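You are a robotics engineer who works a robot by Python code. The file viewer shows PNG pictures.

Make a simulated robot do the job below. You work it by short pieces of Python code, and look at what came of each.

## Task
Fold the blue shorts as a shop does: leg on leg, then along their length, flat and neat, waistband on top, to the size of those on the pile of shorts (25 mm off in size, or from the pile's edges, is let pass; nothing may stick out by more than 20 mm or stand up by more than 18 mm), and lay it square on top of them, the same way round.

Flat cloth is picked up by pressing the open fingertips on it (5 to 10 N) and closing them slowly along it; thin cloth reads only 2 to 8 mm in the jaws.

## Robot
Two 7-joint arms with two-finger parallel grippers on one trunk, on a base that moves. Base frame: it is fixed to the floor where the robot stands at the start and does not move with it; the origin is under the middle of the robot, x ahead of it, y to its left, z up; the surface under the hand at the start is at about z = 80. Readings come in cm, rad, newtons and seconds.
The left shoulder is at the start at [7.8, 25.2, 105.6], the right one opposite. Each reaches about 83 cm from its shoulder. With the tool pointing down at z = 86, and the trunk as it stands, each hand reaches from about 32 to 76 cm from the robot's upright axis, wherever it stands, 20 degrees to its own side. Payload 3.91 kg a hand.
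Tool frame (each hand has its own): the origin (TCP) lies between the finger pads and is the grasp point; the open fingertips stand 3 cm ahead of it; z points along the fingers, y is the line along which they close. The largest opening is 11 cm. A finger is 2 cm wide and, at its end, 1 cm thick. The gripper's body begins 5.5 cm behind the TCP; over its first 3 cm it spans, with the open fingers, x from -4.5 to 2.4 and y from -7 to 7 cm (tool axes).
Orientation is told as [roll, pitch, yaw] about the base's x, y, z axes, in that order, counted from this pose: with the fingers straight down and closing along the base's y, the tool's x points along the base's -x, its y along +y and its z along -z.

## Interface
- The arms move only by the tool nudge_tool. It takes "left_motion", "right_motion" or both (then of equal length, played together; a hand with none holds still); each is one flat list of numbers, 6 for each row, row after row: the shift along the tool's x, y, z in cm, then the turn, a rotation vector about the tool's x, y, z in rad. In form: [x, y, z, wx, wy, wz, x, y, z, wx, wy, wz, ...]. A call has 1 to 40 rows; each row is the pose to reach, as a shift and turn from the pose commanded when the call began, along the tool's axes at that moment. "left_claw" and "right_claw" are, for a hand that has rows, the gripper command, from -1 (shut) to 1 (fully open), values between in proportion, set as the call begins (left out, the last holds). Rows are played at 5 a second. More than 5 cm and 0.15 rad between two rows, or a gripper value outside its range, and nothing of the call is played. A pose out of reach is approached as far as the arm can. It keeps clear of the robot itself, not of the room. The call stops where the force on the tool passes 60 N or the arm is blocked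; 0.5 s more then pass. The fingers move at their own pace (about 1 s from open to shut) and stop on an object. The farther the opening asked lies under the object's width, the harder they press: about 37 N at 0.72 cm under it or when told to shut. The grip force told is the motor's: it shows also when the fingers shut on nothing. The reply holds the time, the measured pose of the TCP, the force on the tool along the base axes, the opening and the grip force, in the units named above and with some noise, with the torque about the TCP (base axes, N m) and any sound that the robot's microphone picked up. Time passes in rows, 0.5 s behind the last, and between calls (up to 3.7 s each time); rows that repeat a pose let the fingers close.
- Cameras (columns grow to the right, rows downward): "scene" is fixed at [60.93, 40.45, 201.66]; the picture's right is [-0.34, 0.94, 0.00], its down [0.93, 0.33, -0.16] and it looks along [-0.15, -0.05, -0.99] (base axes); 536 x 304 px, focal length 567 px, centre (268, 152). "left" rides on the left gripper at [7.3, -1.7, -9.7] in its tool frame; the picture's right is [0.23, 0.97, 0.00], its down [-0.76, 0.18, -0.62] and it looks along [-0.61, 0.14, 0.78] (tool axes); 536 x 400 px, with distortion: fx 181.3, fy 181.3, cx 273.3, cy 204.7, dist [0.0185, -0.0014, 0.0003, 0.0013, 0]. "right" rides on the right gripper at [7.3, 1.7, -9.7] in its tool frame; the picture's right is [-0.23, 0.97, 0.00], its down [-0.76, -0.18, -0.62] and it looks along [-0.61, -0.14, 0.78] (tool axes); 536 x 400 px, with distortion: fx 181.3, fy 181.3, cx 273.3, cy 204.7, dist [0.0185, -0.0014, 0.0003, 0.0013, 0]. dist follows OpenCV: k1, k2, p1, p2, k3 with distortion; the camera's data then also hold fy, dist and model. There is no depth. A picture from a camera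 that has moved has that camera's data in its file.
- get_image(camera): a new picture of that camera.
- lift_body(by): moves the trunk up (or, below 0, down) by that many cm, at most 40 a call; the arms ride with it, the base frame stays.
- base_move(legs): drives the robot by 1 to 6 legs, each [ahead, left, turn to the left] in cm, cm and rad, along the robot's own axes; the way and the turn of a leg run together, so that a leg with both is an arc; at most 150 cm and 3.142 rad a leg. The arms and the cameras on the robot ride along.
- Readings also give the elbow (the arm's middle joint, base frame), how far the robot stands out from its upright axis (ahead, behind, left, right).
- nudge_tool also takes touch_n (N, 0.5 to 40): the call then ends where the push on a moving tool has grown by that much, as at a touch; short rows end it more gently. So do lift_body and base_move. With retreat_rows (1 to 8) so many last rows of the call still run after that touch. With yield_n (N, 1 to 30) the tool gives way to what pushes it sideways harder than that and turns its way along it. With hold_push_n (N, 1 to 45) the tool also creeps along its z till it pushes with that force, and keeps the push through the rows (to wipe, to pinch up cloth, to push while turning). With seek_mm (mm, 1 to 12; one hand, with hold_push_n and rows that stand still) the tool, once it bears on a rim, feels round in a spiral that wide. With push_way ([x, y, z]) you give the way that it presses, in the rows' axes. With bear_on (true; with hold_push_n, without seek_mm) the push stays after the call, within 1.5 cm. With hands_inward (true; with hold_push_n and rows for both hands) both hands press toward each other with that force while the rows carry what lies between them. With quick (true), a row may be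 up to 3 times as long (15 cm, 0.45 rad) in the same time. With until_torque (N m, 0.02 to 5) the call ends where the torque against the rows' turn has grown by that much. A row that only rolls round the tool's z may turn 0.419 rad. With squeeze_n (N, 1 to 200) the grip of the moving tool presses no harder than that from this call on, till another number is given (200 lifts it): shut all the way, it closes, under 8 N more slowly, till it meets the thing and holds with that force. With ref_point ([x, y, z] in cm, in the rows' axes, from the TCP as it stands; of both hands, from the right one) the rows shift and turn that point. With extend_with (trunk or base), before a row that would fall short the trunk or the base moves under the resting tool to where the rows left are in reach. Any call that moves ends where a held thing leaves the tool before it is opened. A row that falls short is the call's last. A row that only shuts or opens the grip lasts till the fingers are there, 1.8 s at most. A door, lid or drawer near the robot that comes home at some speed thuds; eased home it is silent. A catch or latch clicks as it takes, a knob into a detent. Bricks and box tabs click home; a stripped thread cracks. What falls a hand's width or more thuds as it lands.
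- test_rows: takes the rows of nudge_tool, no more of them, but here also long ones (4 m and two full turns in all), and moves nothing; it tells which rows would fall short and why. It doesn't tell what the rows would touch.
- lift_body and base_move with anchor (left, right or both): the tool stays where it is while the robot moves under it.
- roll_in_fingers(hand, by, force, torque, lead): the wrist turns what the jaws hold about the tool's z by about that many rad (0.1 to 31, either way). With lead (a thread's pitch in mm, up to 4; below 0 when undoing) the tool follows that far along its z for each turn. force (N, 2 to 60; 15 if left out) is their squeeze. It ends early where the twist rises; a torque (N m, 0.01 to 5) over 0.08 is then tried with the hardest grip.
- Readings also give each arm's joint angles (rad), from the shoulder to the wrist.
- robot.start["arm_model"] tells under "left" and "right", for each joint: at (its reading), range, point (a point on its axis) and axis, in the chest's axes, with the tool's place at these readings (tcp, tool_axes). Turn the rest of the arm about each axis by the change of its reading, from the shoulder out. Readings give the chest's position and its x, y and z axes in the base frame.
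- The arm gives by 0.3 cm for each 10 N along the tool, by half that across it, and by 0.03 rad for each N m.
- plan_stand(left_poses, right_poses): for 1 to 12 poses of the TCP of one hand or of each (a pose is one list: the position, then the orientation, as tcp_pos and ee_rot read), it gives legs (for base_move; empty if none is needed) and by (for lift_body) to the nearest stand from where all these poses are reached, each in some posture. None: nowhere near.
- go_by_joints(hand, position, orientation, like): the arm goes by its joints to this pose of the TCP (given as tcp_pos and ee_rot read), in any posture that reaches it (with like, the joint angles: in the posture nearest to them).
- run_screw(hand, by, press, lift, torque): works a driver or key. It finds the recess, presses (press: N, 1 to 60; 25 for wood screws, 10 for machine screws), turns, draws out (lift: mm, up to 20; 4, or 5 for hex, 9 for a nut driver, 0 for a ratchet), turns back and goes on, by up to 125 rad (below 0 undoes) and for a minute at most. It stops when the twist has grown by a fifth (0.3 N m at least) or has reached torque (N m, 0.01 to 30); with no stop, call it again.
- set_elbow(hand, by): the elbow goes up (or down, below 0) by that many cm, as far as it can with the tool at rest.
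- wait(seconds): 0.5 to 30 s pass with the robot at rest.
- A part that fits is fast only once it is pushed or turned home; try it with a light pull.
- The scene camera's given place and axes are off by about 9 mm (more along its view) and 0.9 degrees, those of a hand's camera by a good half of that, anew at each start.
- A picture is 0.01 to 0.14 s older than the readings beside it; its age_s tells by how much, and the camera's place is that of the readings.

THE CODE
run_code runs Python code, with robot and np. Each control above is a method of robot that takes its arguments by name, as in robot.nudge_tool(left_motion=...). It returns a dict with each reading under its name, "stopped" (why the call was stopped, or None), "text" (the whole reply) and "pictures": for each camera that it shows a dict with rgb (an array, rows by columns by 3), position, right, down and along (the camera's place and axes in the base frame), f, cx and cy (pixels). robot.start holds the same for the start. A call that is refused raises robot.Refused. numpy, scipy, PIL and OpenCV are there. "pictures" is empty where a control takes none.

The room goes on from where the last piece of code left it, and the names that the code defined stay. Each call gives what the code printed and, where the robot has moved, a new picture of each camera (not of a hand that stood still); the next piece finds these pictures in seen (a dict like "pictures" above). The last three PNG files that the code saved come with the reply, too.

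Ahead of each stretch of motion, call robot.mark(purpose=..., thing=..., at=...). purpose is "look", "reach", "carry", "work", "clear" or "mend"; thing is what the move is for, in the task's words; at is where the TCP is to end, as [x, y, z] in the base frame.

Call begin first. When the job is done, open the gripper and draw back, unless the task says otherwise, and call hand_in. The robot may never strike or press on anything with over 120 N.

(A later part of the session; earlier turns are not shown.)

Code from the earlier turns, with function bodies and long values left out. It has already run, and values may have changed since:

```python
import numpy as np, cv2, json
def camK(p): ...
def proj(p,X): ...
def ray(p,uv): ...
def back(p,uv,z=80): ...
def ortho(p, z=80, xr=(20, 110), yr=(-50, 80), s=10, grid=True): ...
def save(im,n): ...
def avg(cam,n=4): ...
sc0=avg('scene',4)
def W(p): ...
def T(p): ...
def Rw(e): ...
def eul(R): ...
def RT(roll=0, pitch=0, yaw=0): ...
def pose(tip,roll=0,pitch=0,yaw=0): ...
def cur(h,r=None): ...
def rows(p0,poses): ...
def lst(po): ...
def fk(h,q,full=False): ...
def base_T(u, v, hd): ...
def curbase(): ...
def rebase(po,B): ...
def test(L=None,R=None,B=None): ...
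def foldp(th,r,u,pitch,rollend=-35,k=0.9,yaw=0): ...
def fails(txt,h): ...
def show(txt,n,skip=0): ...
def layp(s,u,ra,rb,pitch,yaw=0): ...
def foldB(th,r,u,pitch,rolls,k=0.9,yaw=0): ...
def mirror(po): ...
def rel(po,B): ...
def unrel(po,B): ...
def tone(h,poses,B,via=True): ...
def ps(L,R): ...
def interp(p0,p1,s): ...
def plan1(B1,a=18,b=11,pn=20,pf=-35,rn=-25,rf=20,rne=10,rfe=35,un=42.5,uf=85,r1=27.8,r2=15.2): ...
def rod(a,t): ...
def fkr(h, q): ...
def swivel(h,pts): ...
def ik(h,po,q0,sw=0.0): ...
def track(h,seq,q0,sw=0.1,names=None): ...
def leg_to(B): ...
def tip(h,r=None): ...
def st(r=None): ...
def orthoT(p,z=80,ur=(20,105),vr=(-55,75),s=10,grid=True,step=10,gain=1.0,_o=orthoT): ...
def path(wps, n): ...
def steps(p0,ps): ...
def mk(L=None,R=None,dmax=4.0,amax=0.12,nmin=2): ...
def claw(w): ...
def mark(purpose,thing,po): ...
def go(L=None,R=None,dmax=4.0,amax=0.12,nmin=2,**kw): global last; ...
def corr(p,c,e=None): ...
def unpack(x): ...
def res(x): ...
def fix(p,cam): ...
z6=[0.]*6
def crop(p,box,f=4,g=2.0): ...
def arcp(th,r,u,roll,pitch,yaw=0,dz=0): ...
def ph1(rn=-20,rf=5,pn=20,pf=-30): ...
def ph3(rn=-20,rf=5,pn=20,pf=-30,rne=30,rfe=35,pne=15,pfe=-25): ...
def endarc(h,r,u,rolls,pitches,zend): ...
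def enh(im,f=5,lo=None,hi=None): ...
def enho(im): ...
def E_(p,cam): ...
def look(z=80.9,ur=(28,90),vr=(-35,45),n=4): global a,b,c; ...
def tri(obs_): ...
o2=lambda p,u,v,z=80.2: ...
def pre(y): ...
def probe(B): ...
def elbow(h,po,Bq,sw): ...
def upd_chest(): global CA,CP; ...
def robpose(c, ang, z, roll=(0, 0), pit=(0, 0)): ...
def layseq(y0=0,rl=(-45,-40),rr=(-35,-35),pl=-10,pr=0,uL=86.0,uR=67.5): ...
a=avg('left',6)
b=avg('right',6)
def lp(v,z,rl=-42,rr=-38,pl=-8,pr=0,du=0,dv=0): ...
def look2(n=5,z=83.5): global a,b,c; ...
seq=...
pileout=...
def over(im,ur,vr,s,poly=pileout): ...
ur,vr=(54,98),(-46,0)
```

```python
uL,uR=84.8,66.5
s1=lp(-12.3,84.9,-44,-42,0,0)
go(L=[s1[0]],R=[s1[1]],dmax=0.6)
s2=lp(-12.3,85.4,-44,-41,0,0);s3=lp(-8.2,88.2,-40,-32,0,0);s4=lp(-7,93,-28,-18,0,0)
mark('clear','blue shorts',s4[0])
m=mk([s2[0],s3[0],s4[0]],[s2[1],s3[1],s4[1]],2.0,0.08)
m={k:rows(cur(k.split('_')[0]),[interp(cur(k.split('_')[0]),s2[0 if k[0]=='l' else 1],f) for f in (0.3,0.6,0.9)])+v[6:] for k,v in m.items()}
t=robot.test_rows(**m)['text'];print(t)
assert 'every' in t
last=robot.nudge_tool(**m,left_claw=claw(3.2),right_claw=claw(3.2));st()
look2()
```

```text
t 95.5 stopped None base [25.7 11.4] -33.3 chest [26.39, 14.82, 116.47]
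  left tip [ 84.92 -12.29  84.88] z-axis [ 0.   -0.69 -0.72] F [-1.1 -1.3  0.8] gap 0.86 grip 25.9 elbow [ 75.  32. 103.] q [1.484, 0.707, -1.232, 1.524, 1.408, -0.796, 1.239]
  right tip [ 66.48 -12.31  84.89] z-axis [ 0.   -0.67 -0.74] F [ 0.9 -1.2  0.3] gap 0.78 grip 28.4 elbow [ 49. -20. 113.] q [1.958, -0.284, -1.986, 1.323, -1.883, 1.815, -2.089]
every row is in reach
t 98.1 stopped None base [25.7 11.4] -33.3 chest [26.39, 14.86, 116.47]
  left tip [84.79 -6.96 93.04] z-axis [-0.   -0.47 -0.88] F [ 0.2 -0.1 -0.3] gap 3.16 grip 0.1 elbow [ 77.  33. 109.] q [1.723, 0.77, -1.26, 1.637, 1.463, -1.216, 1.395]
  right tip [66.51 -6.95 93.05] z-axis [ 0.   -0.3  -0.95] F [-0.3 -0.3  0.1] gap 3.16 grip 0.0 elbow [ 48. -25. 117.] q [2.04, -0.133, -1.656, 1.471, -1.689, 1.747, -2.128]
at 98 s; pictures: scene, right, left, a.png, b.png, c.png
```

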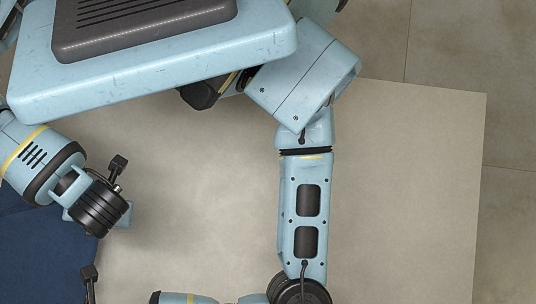

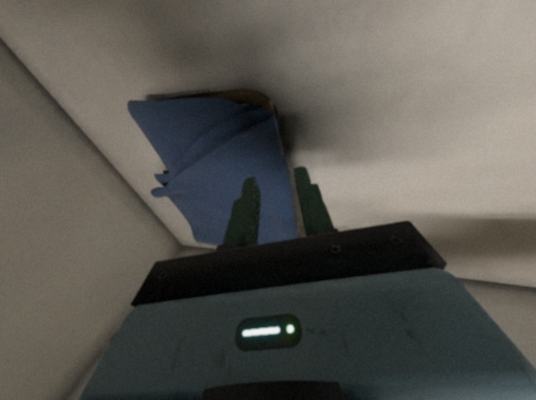

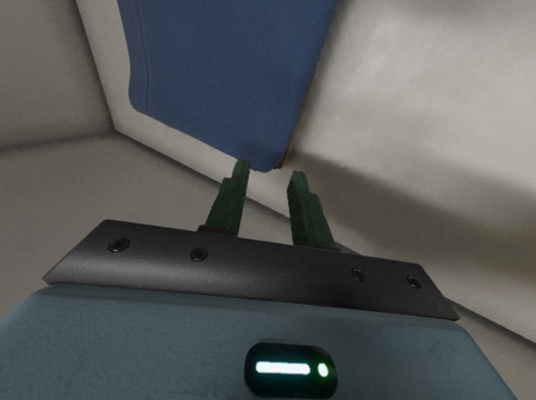

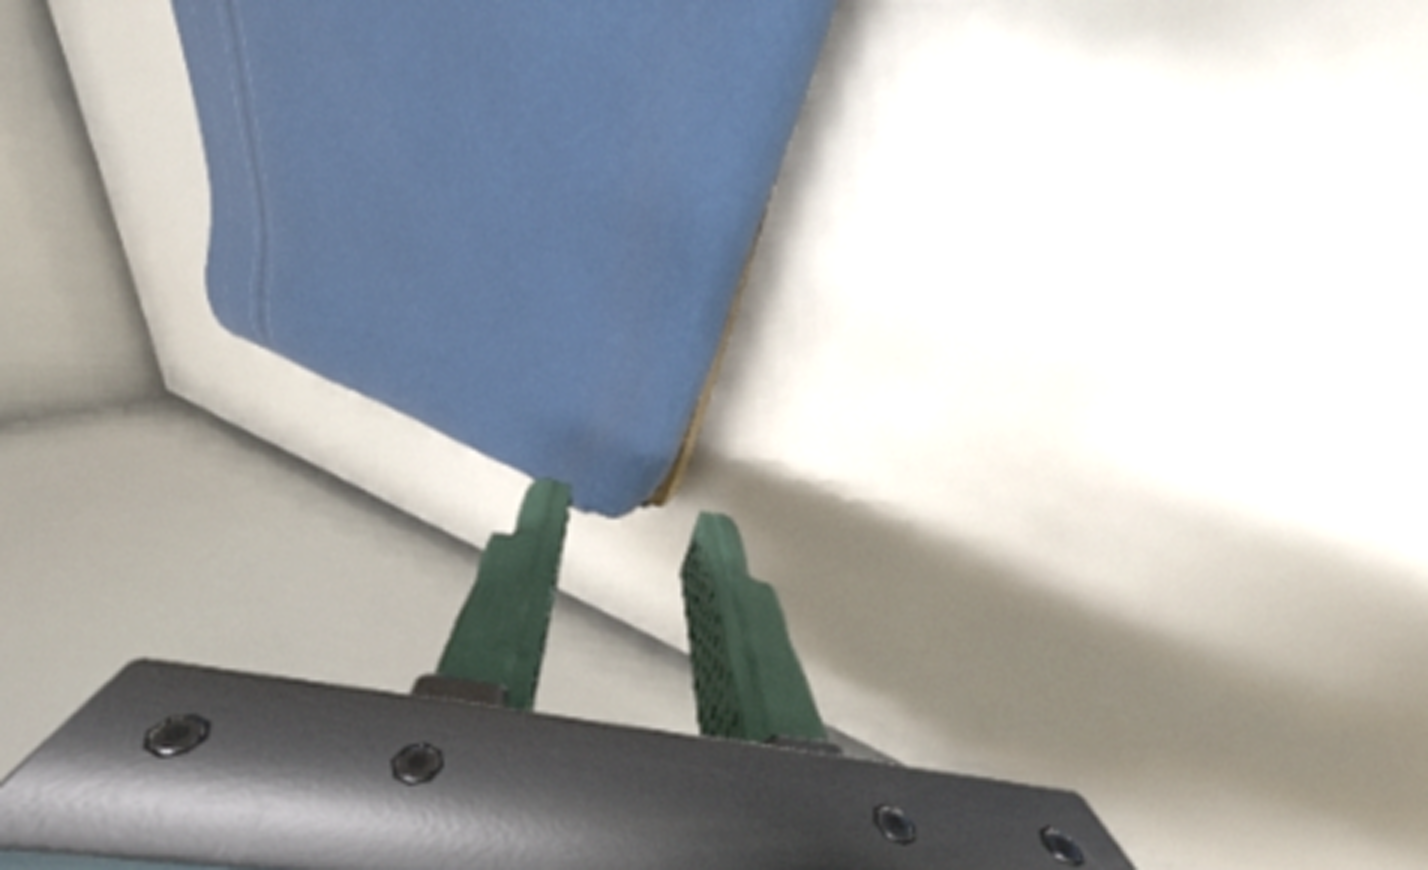

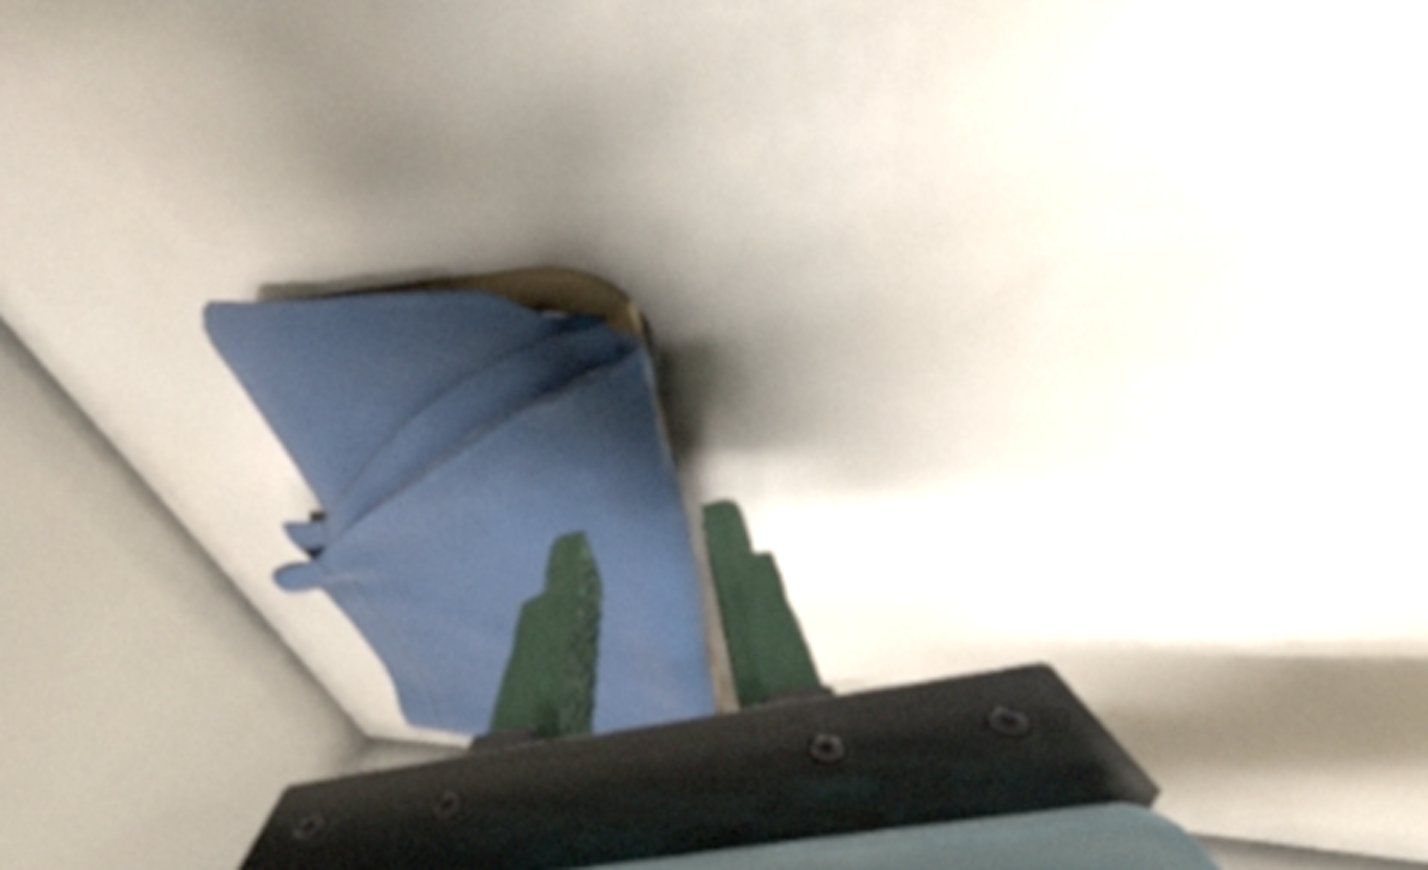

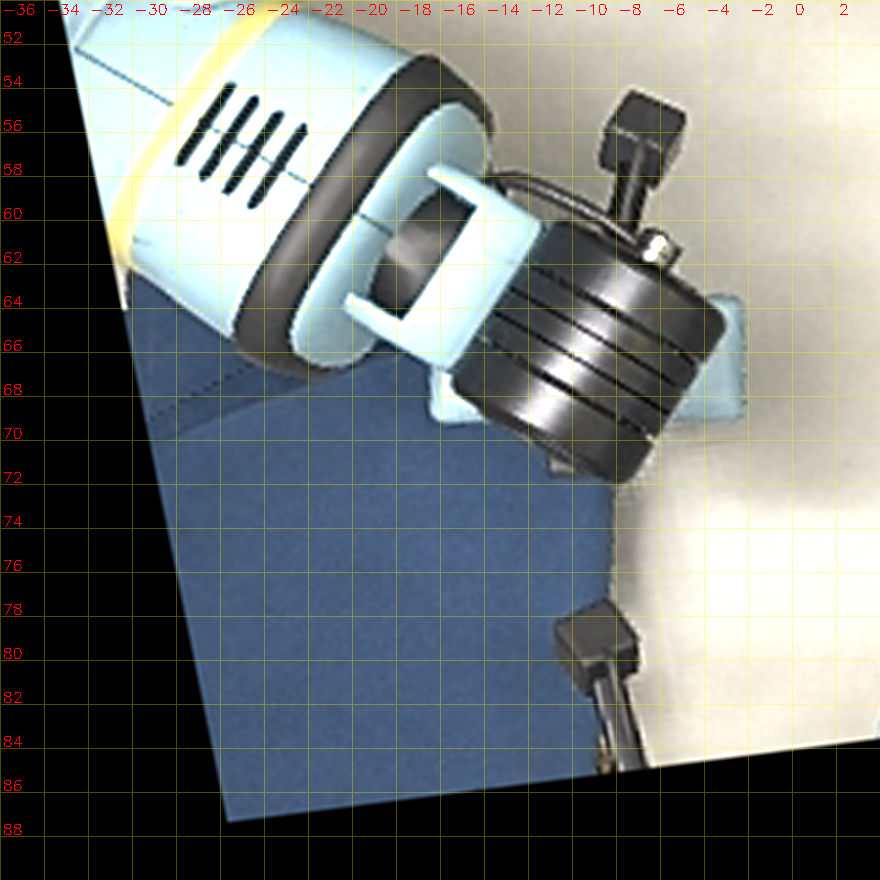

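```python
l8=avg('left',10);r8=avg('right',12);sc8=avg('scene',4)
save(np.hstack([over(orthoT(E_(p,cam),z=z,s=18,ur=ur,vr=vr,step=2),ur,vr,18) for p,cam,z in ((l8,'left',84.3),(r8,'right',84.3))]),'a.png')
save(cv2.resize(enho(r8['rgb'])[80:260,115:315],None,fx=7,fy=7,interpolation=cv2.INTER_CUBIC),'b.png')
save(cv2.resize(enho(l8['rgb'])[0:190,100:350],None,fx=6,fy=6,interpolation=cv2.INTER_CUBIC),'c.png')
print(T(fix(l8,'left')['position']),T(fix(r8,'right')['position']))
```

```text
[ 78.00084764  -2.3145794  104.84276737] [ 58.33565007  -1.16491175 105.35131023]
at 98 s; pictures: a.png, b.png, c.png
```

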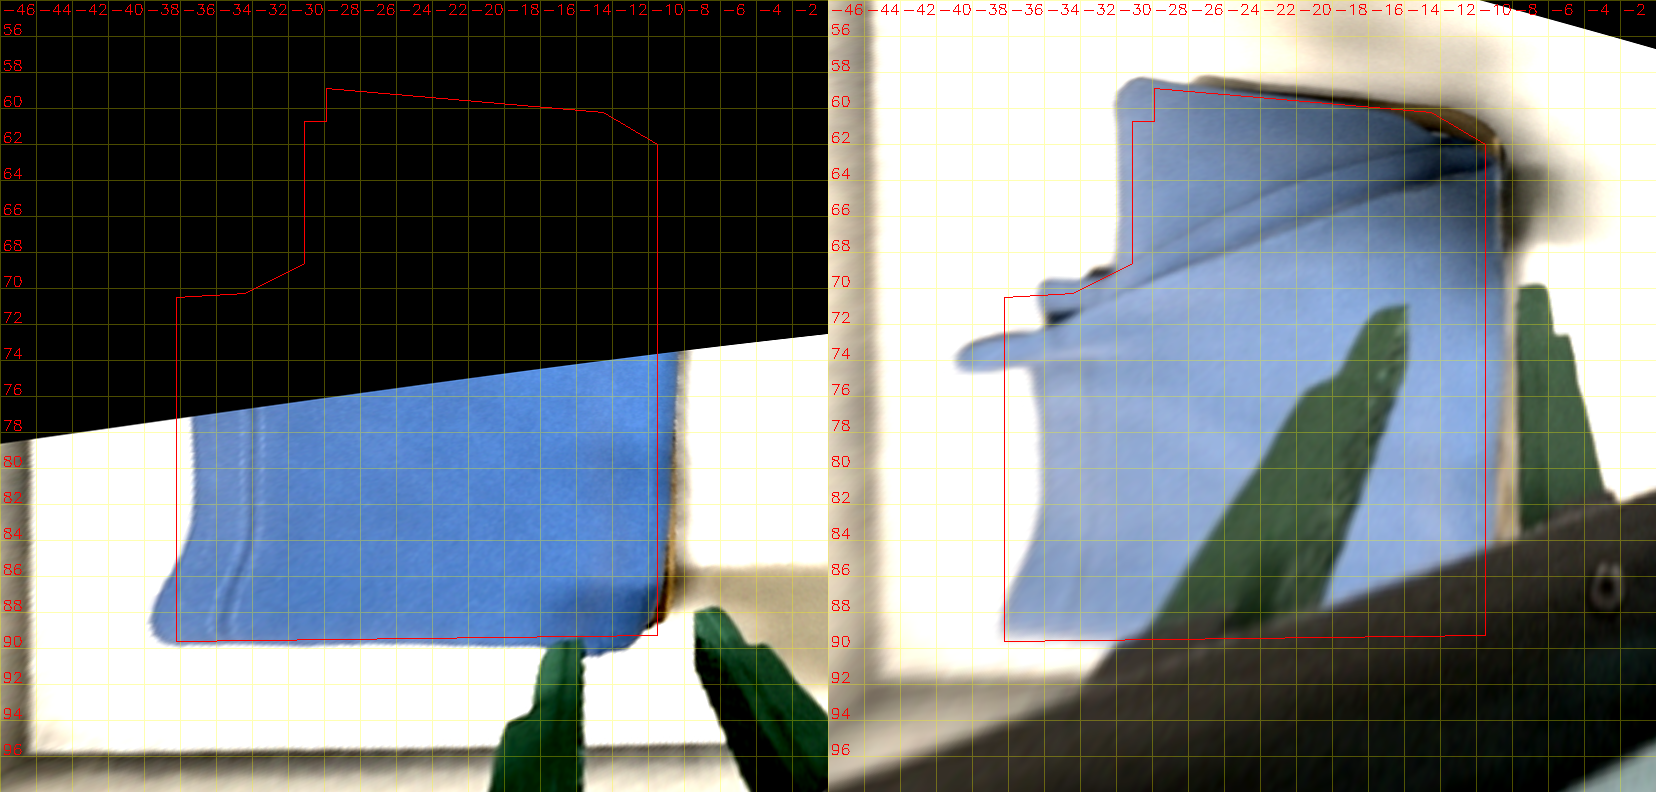

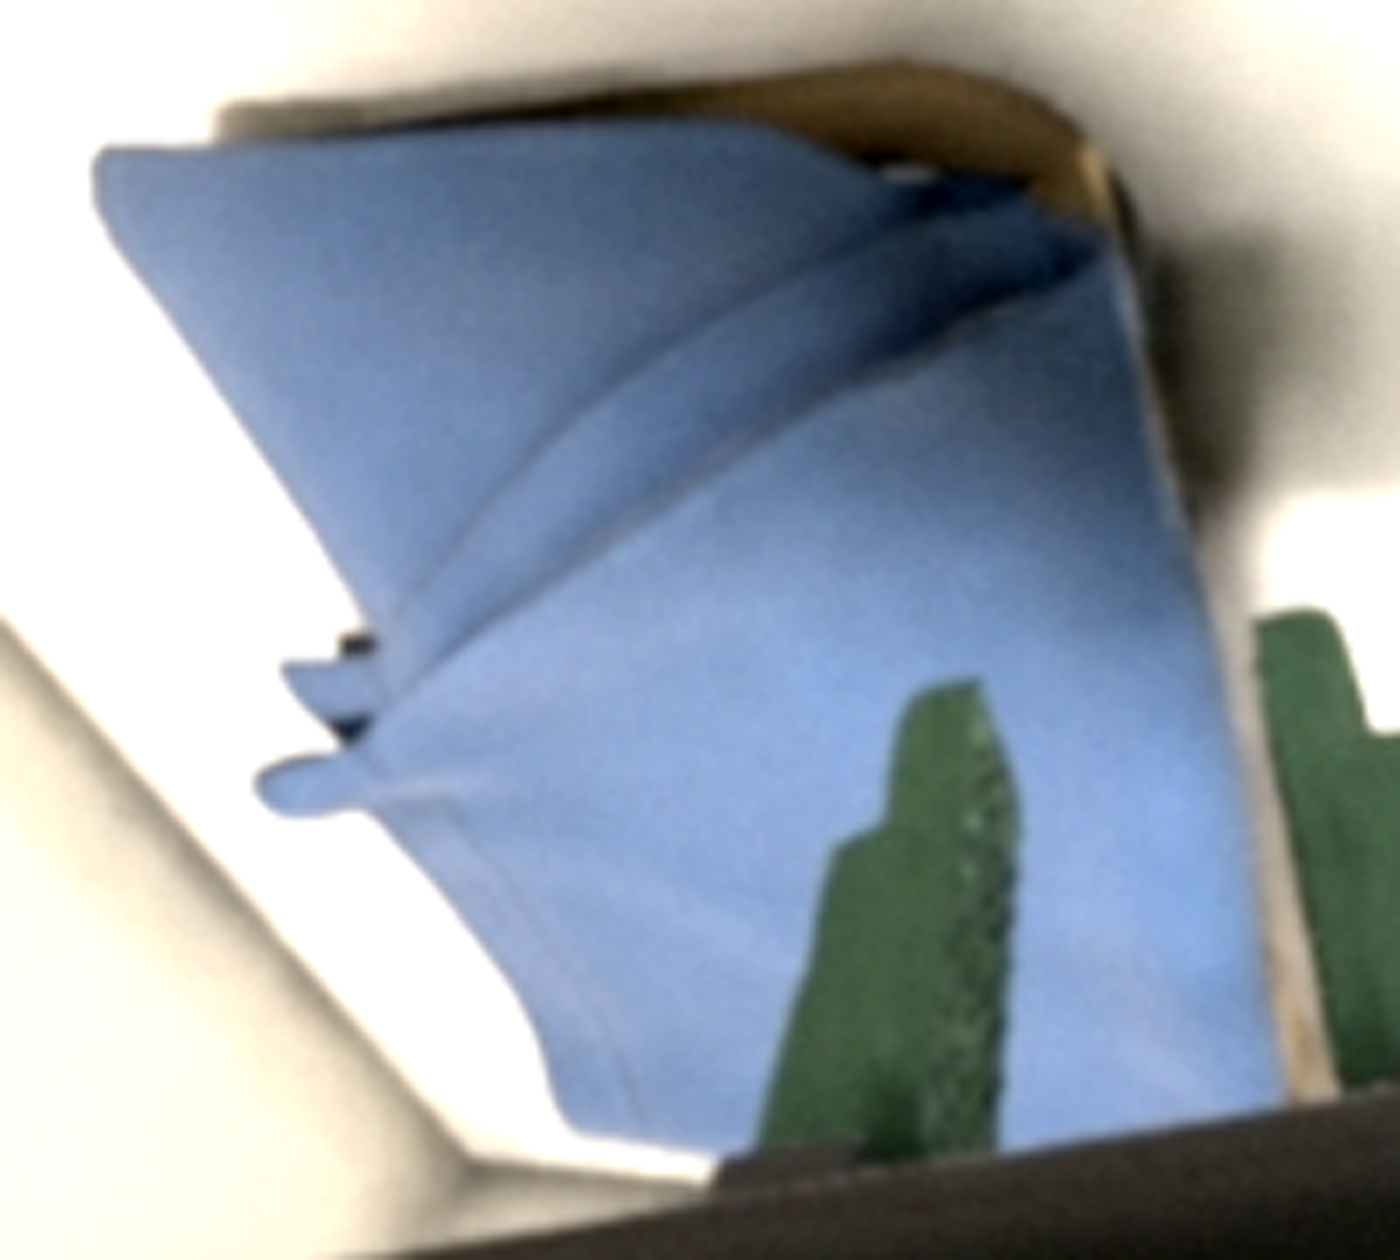

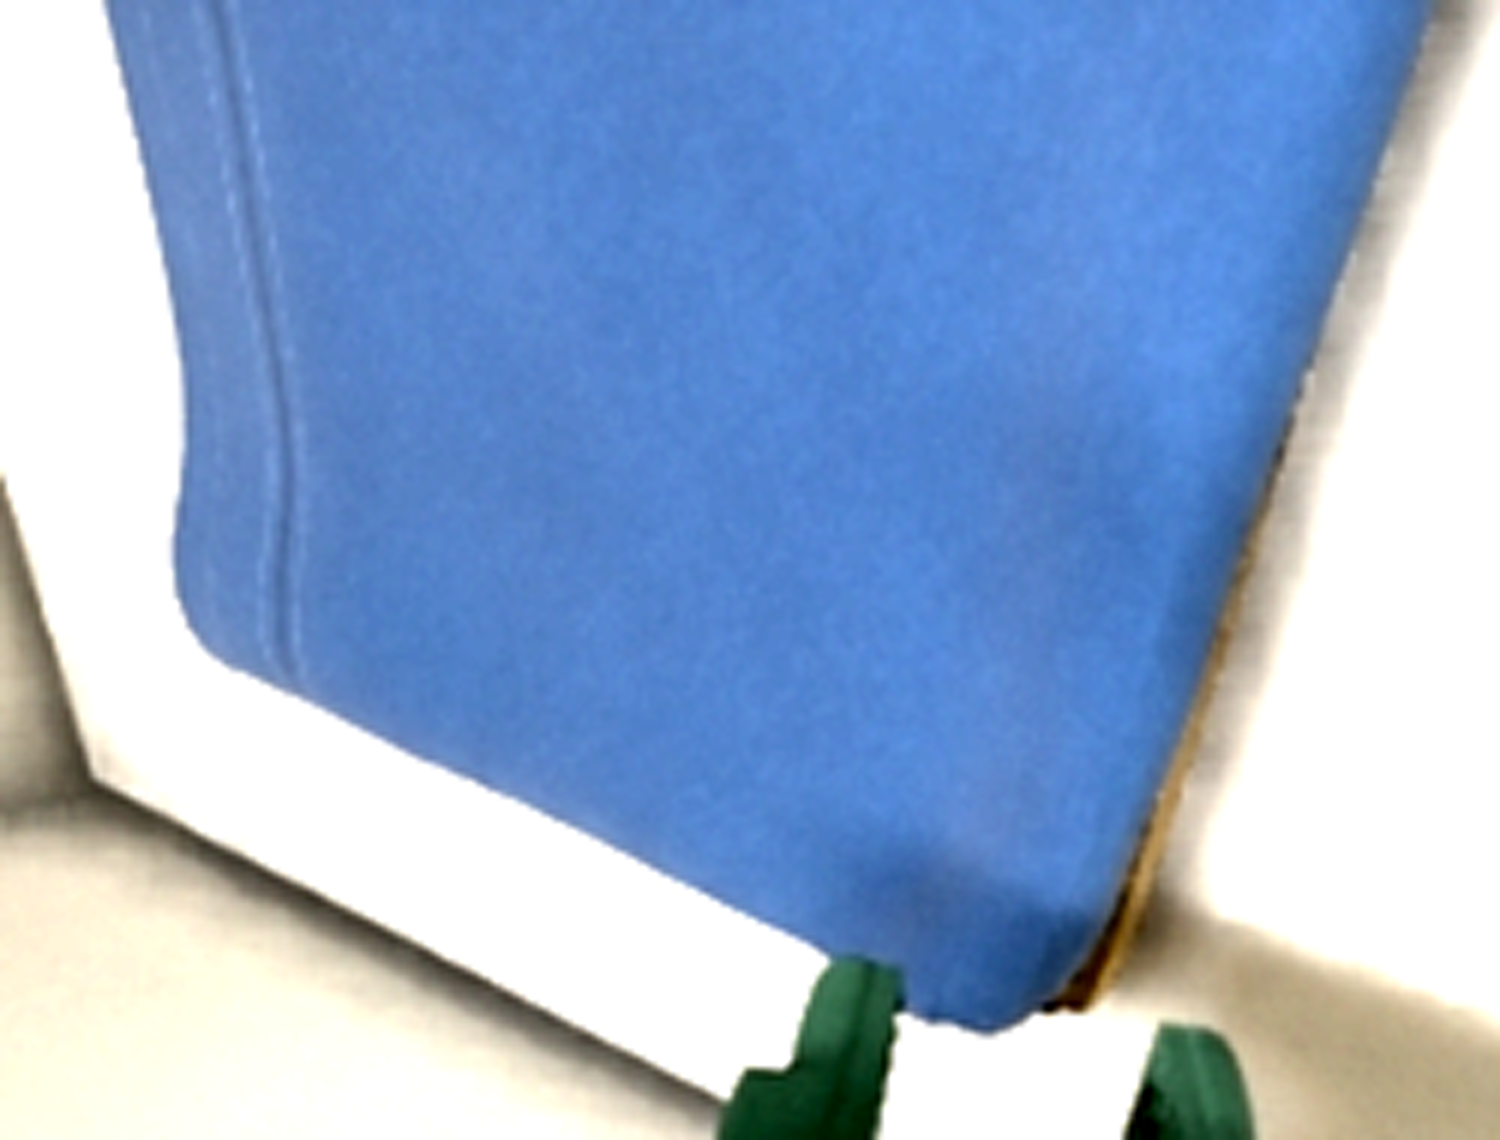

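```python
hR=pose([76.5,-33,89],-12,-8,0)
print(elbow('right',hR,curbase(),0.2),test(None,[pose([71,-22,93],-15,-4),hR,pose([71.5,-33,84],-5,0)]))
mark('reach','blue shorts: waistband corner',hR)
go(R=[pose([71,-22,93],-15,-4),hR],dmax=3.5,right_claw=claw(0.4))
r9=avg('right',12);l9=avg('left',6)
save(cv2.resize(enho(r9['rgb'])[0:260,100:500],None,fx=3.6,fy=3.6,interpolation=cv2.INTER_CUBIC),'a.png')
save(np.hstack([over(orthoT(E_(p,cam),z=z,s=18,ur=ur,vr=vr,step=2),ur,vr,18) for p,cam,z in ((r8,'right',84.3),(r9,'right',84.3))]),'b.png')
print(T(fix(r9,'right')['position']))
```

```text
(array([ 43.4, -33.2, 115.4]), array([ 2.01,  0.15, -1.79,  1.  , -1.69,  1.31, -2.85]), np.float64(0.0)) every row is in reach
t 100.5 stopped None base [25.7 11.4] -33.3 chest [26.38, 14.85, 116.47]
  left tip [84.79 -6.99 93.05] z-axis [-0.   -0.47 -0.88] F [ 0.  -0.3 -0.1] gap 3.16 grip 0.0 elbow [ 77.  33. 109.] q [1.723, 0.77, -1.26, 1.637, 1.461, -1.215, 1.395]
  right tip [ 76.5  -33.04  88.88] z-axis [ 0.13 -0.2  -0.97] F [-0.3  0.3  0.2] gap 0.35 grip 0.0 elbow [ 43. -33. 114.] q [1.953, 0.157, -1.663, 0.986, -1.796, 1.382, -2.871]
[ 66.58726861 -28.82746988 100.50629704]
at 100 s; pictures: scene, right, a.png, b.png
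```

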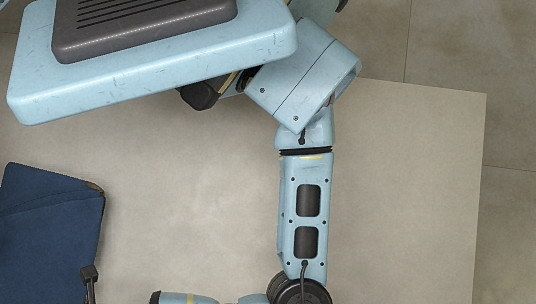

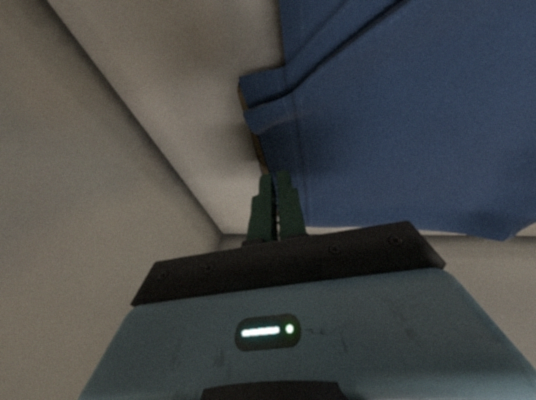

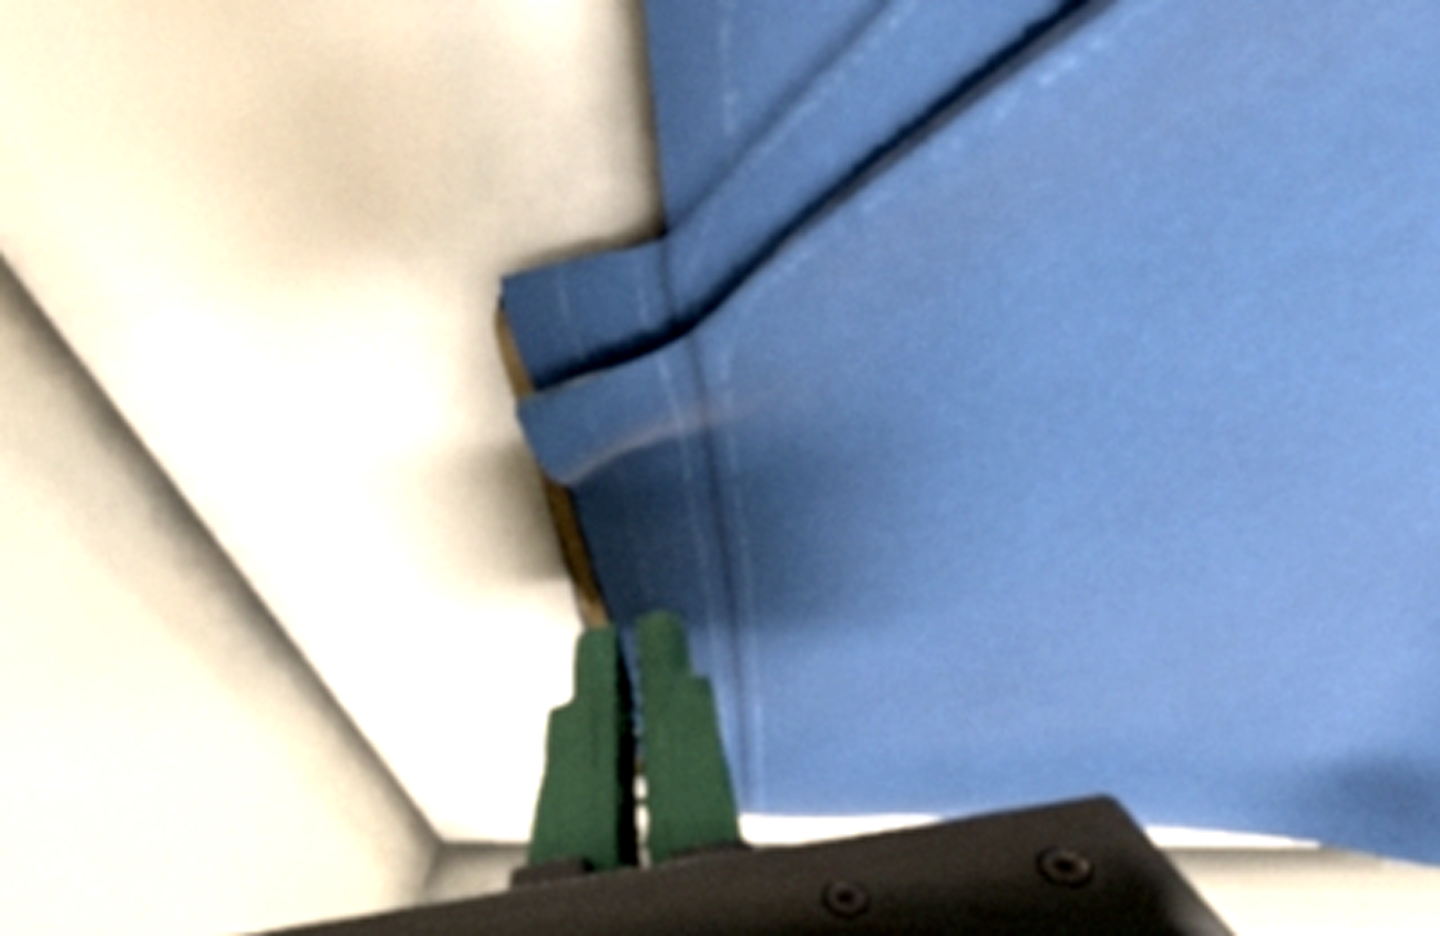

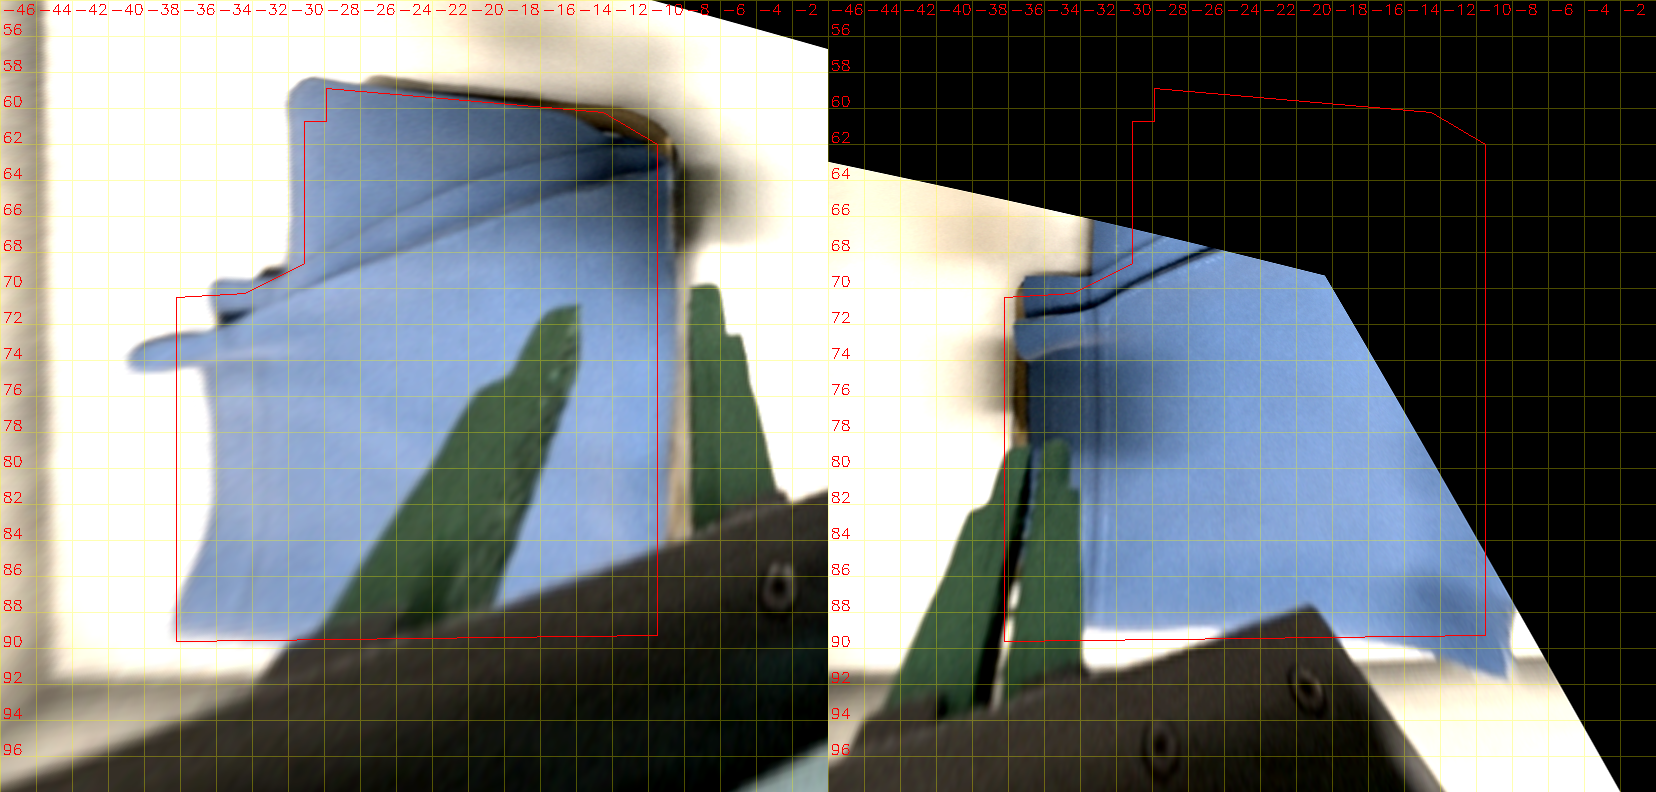

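```python
sc9=avg('scene',8)
ur2,vr2=(54,90),(-34,-2)
A_=orthoT(fix(sc0,'scene'),z=83,s=24,ur=ur2,vr=vr2,step=2,gain=1.3);B_=orthoT(E_(sc9,'scene'),z=83.3,s=24,ur=ur2,vr=vr2,step=2)
pileS=np.array([[69,-28.2],[61.3,-28.2],[61.3,-26.9],[59.4,-26.8],[60.7,-11.6],[62.3,-8.9],[66,-8.3],[85,-8.3]])
save(np.hstack([over(A_,ur2,vr2,24,pileS),over(B_,ur2,vr2,24,pileS)]),'a.png')
R8,R9,L8=fix(r8,'right'),fix(r9,'right'),fix(l8,'left')
q8=lambda x,y:(R8,np.array([115+x/7,80+y/7])-0.43)
q9=lambda x,y:(R9,np.array([100+x/3.6,y/3.6])-0.36)
print('lower wb corner',tri([q8(283,665),q9(503,278)]))
print('arch top',tri([q8(275,808),q9(562,482)]))
print('arch corner',tri([q8(257,780),q9(519,402)]))
print('seam end upper',tri([q8(358,755),q9(690,335)]))
print('seam end lower',tri([q8(378,655),q9(666,238)]))
print('FC corner',tri([(L8,np.array([100+995/6,1030/6])-0.4),o2(R9,91.7,-8.4,84.3)]))
print('WC corner',tri([o2(L8,88.8,-37.5,84.3),o2(R8,89.2,-36.3,84.3)]))
```

```text
lower wb corner (array([ 69.72, -35.23,  83.54]), [1.6, 4.0])
arch top (array([ 72.58, -34.09,  86.86]), [1.1, 2.5])
arch corner (array([ 71.43, -34.6 ,  86.43]), [1.8, 4.4])
seam end upper (array([ 70.94, -30.85,  86.08]), [1.9, 5.1])
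seam end lower (array([ 69.65, -31.47,  83.56]), [1.2, 3.1])
FC corner (array([ 89.03, -10.46,  85.91]), [0.9, 1.1])
WC corner (array([ 88.14, -35.23,  85.28]), [2.4, 1.3])
at 100 s; pictures: a.png
```

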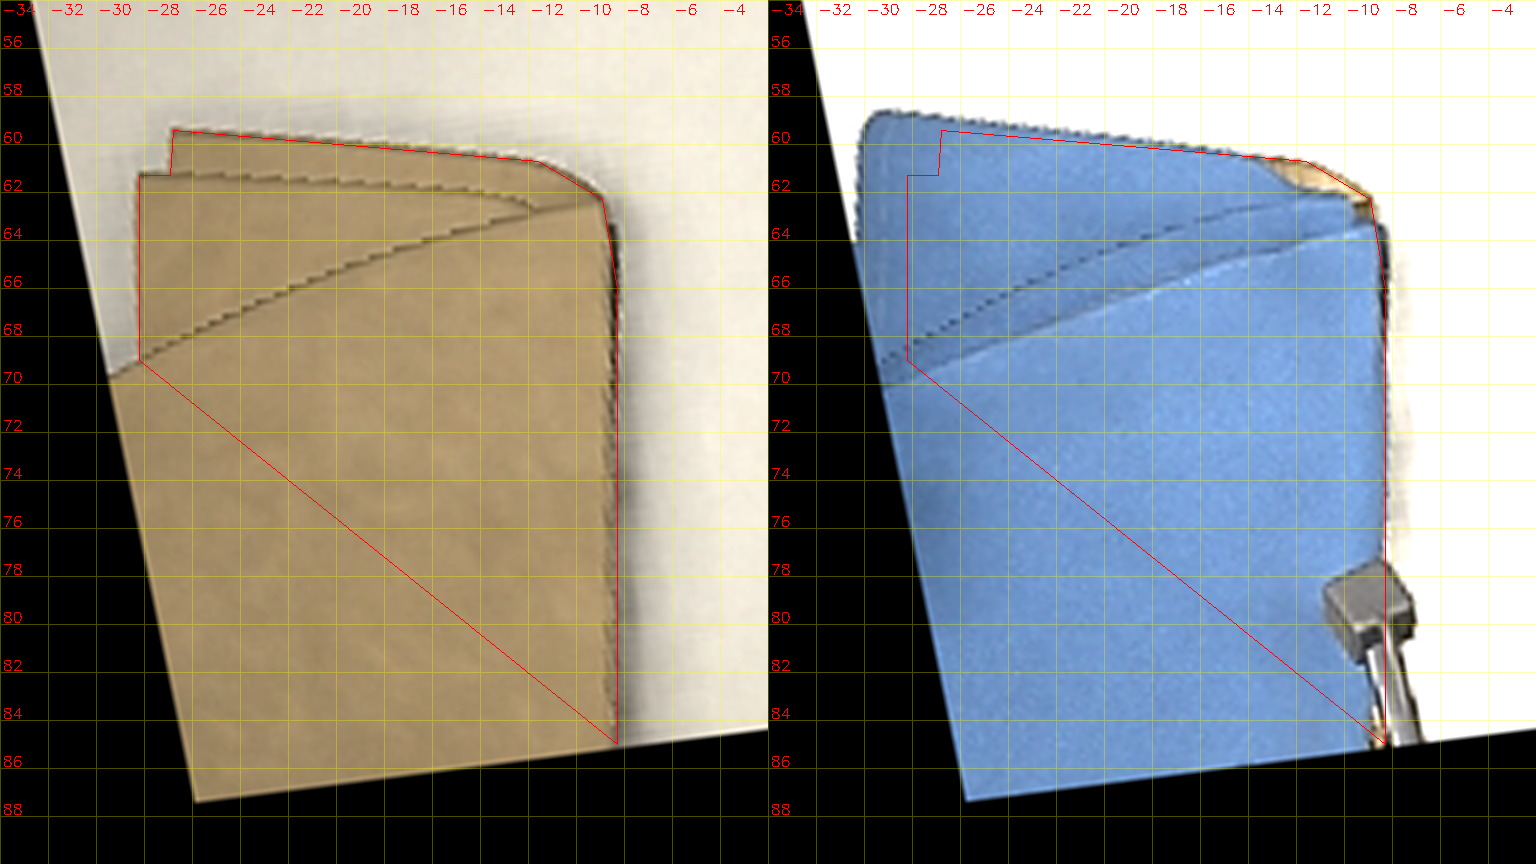

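```python
pr_=[pose([73.4,-33.2,87.6],-6,-2),pose([72.4,-33.2,86],-3,0),pose([71.9,-33.2,84.5],0,0)]
mark('work','blue shorts: press the waistband flat',pr_[-1])
go(R=pr_,dmax=1.5)
last=robot.nudge_tool(right_motion=z6*10,hold_push_n=10);st()
r10=avg('right',8);l10=avg('left',4)
save(cv2.resize(enho(r10['rgb'])[40:280,100:500],None,fx=3.6,fy=3.6,interpolation=cv2.INTER_CUBIC),'a.png')
```

```text
t 102.2 stopped None base [25.7 11.4] -33.3 chest [26.38, 14.86, 116.47]
  left tip [84.79 -6.98 93.05] z-axis [-0.   -0.47 -0.88] F [-0.1 -0.3  0. ] gap 3.16 grip 0.0 elbow [ 77.  33. 109.] q [1.723, 0.77, -1.26, 1.637, 1.461, -1.215, 1.395]
  right tip [ 71.96 -33.21  84.57] z-axis [-0. -0. -1.] F [-0.2  0.   0.4] gap 0.35 grip 0.0 elbow [ 41. -35. 111.] q [1.866, 0.229, -1.609, 0.958, -1.642, 1.438, -2.988]
t 104.5 stopped None base [25.7 11.4] -33.3 chest [26.31, 14.91, 116.48]
  left tip [84.74 -6.93 93.05] z-axis [-0.   -0.47 -0.88] F [-0.2 -0.3 -0.1] gap 3.16 grip 0.1 elbow [ 77.  33. 109.] q [1.723, 0.77, -1.26, 1.637, 1.461, -1.215, 1.395]
  right tip [ 71.88 -33.18  83.72] z-axis [-0. -0. -1.] F [-1.3  1.3  8.5] gap 0.35 grip 0.5 elbow [ 42. -35. 110.] q [1.852, 0.223, -1.611, 0.944, -1.648, 1.424, -2.997]
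at 105 s; pictures: scene, right, a.png
```

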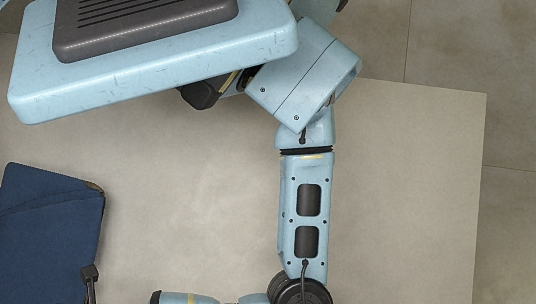

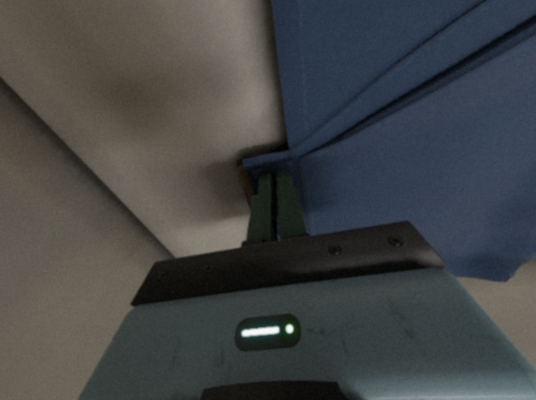

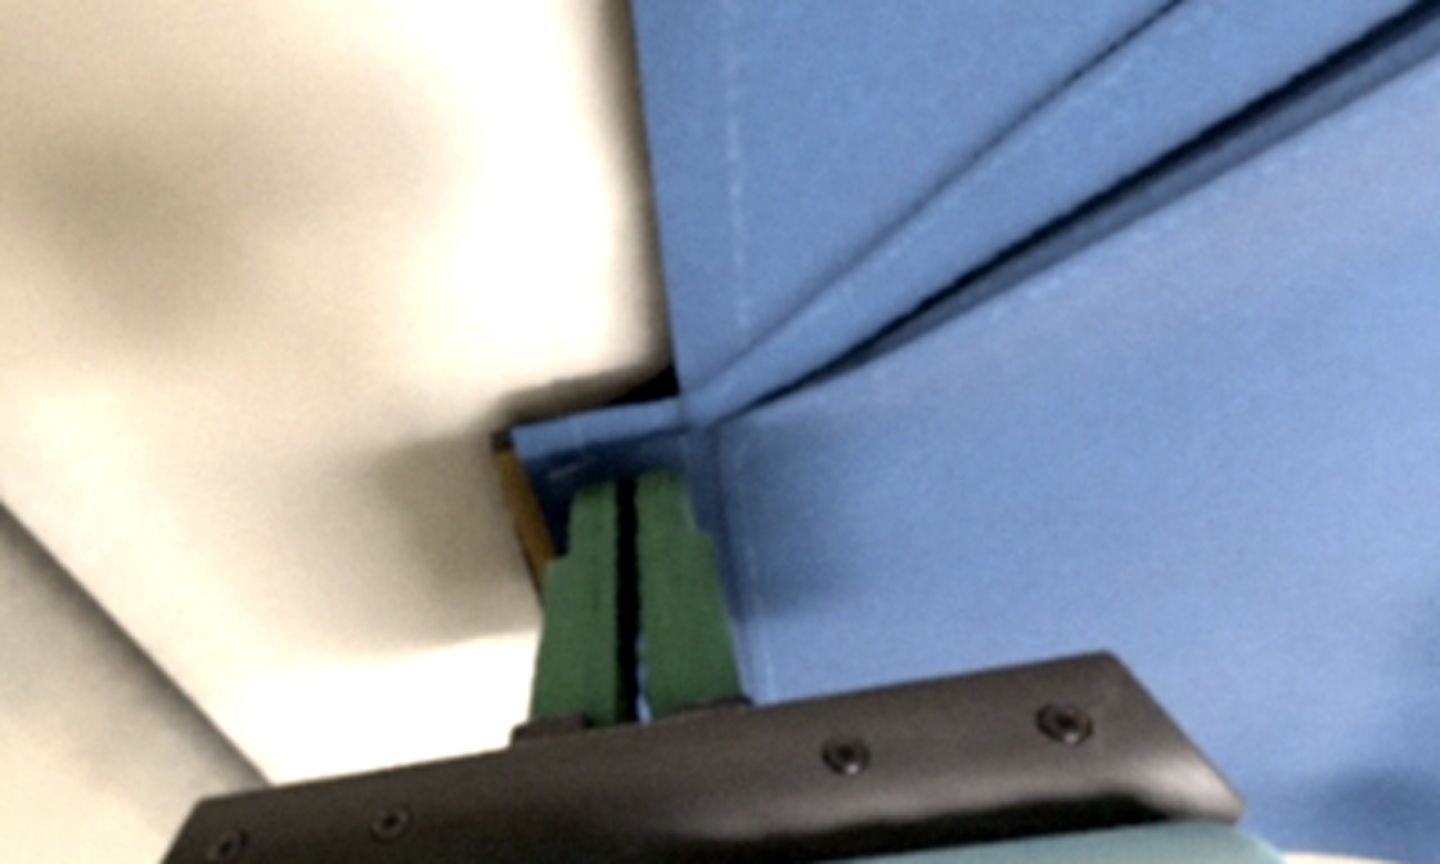

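```python
hR=pose([73,-22,90],-18,-3,0)
mark('clear','blue shorts',hR)
go(R=[pose([72,-33,86.5],-2,0),pose([72.5,-29.5,89.3],-8,-1),hR],dmax=2.5)
r11=avg('right',12)
save(cv2.resize(enho(r11['rgb'])[40:260,100:400],None,fx=4.6,fy=4.6,interpolation=cv2.INTER_CUBIC),'a.png')
save(over(orthoT(E_(r11,'right'),z=84,s=24,ur=ur,vr=vr,step=2),ur,vr,24),'b.png');print(T(fix(r11,'right')['position']))
```

```text
t 106.9 stopped None base [25.7 11.4] -33.3 chest [26.38, 14.85, 116.47]
  left tip [84.78 -6.97 93.06] z-axis [-0.   -0.47 -0.88] F [-0.1 -0.4  0. ] gap 3.16 grip 0.0 elbow [ 77.  33. 109.] q [1.723, 0.77, -1.26, 1.637, 1.461, -1.215, 1.395]
  right tip [ 73.08 -21.97  89.51] z-axis [ 0.05 -0.31 -0.95] F [-0.2 -0.4  0.4] gap 0.35 grip 0.0 elbow [ 45. -30. 115.] q [1.991, 0.047, -1.717, 1.241, -1.822, 1.567, -2.508]
[ 64.23581458 -16.24454341 101.35436939]
at 107 s; pictures: scene, right, a.png, b.png
```

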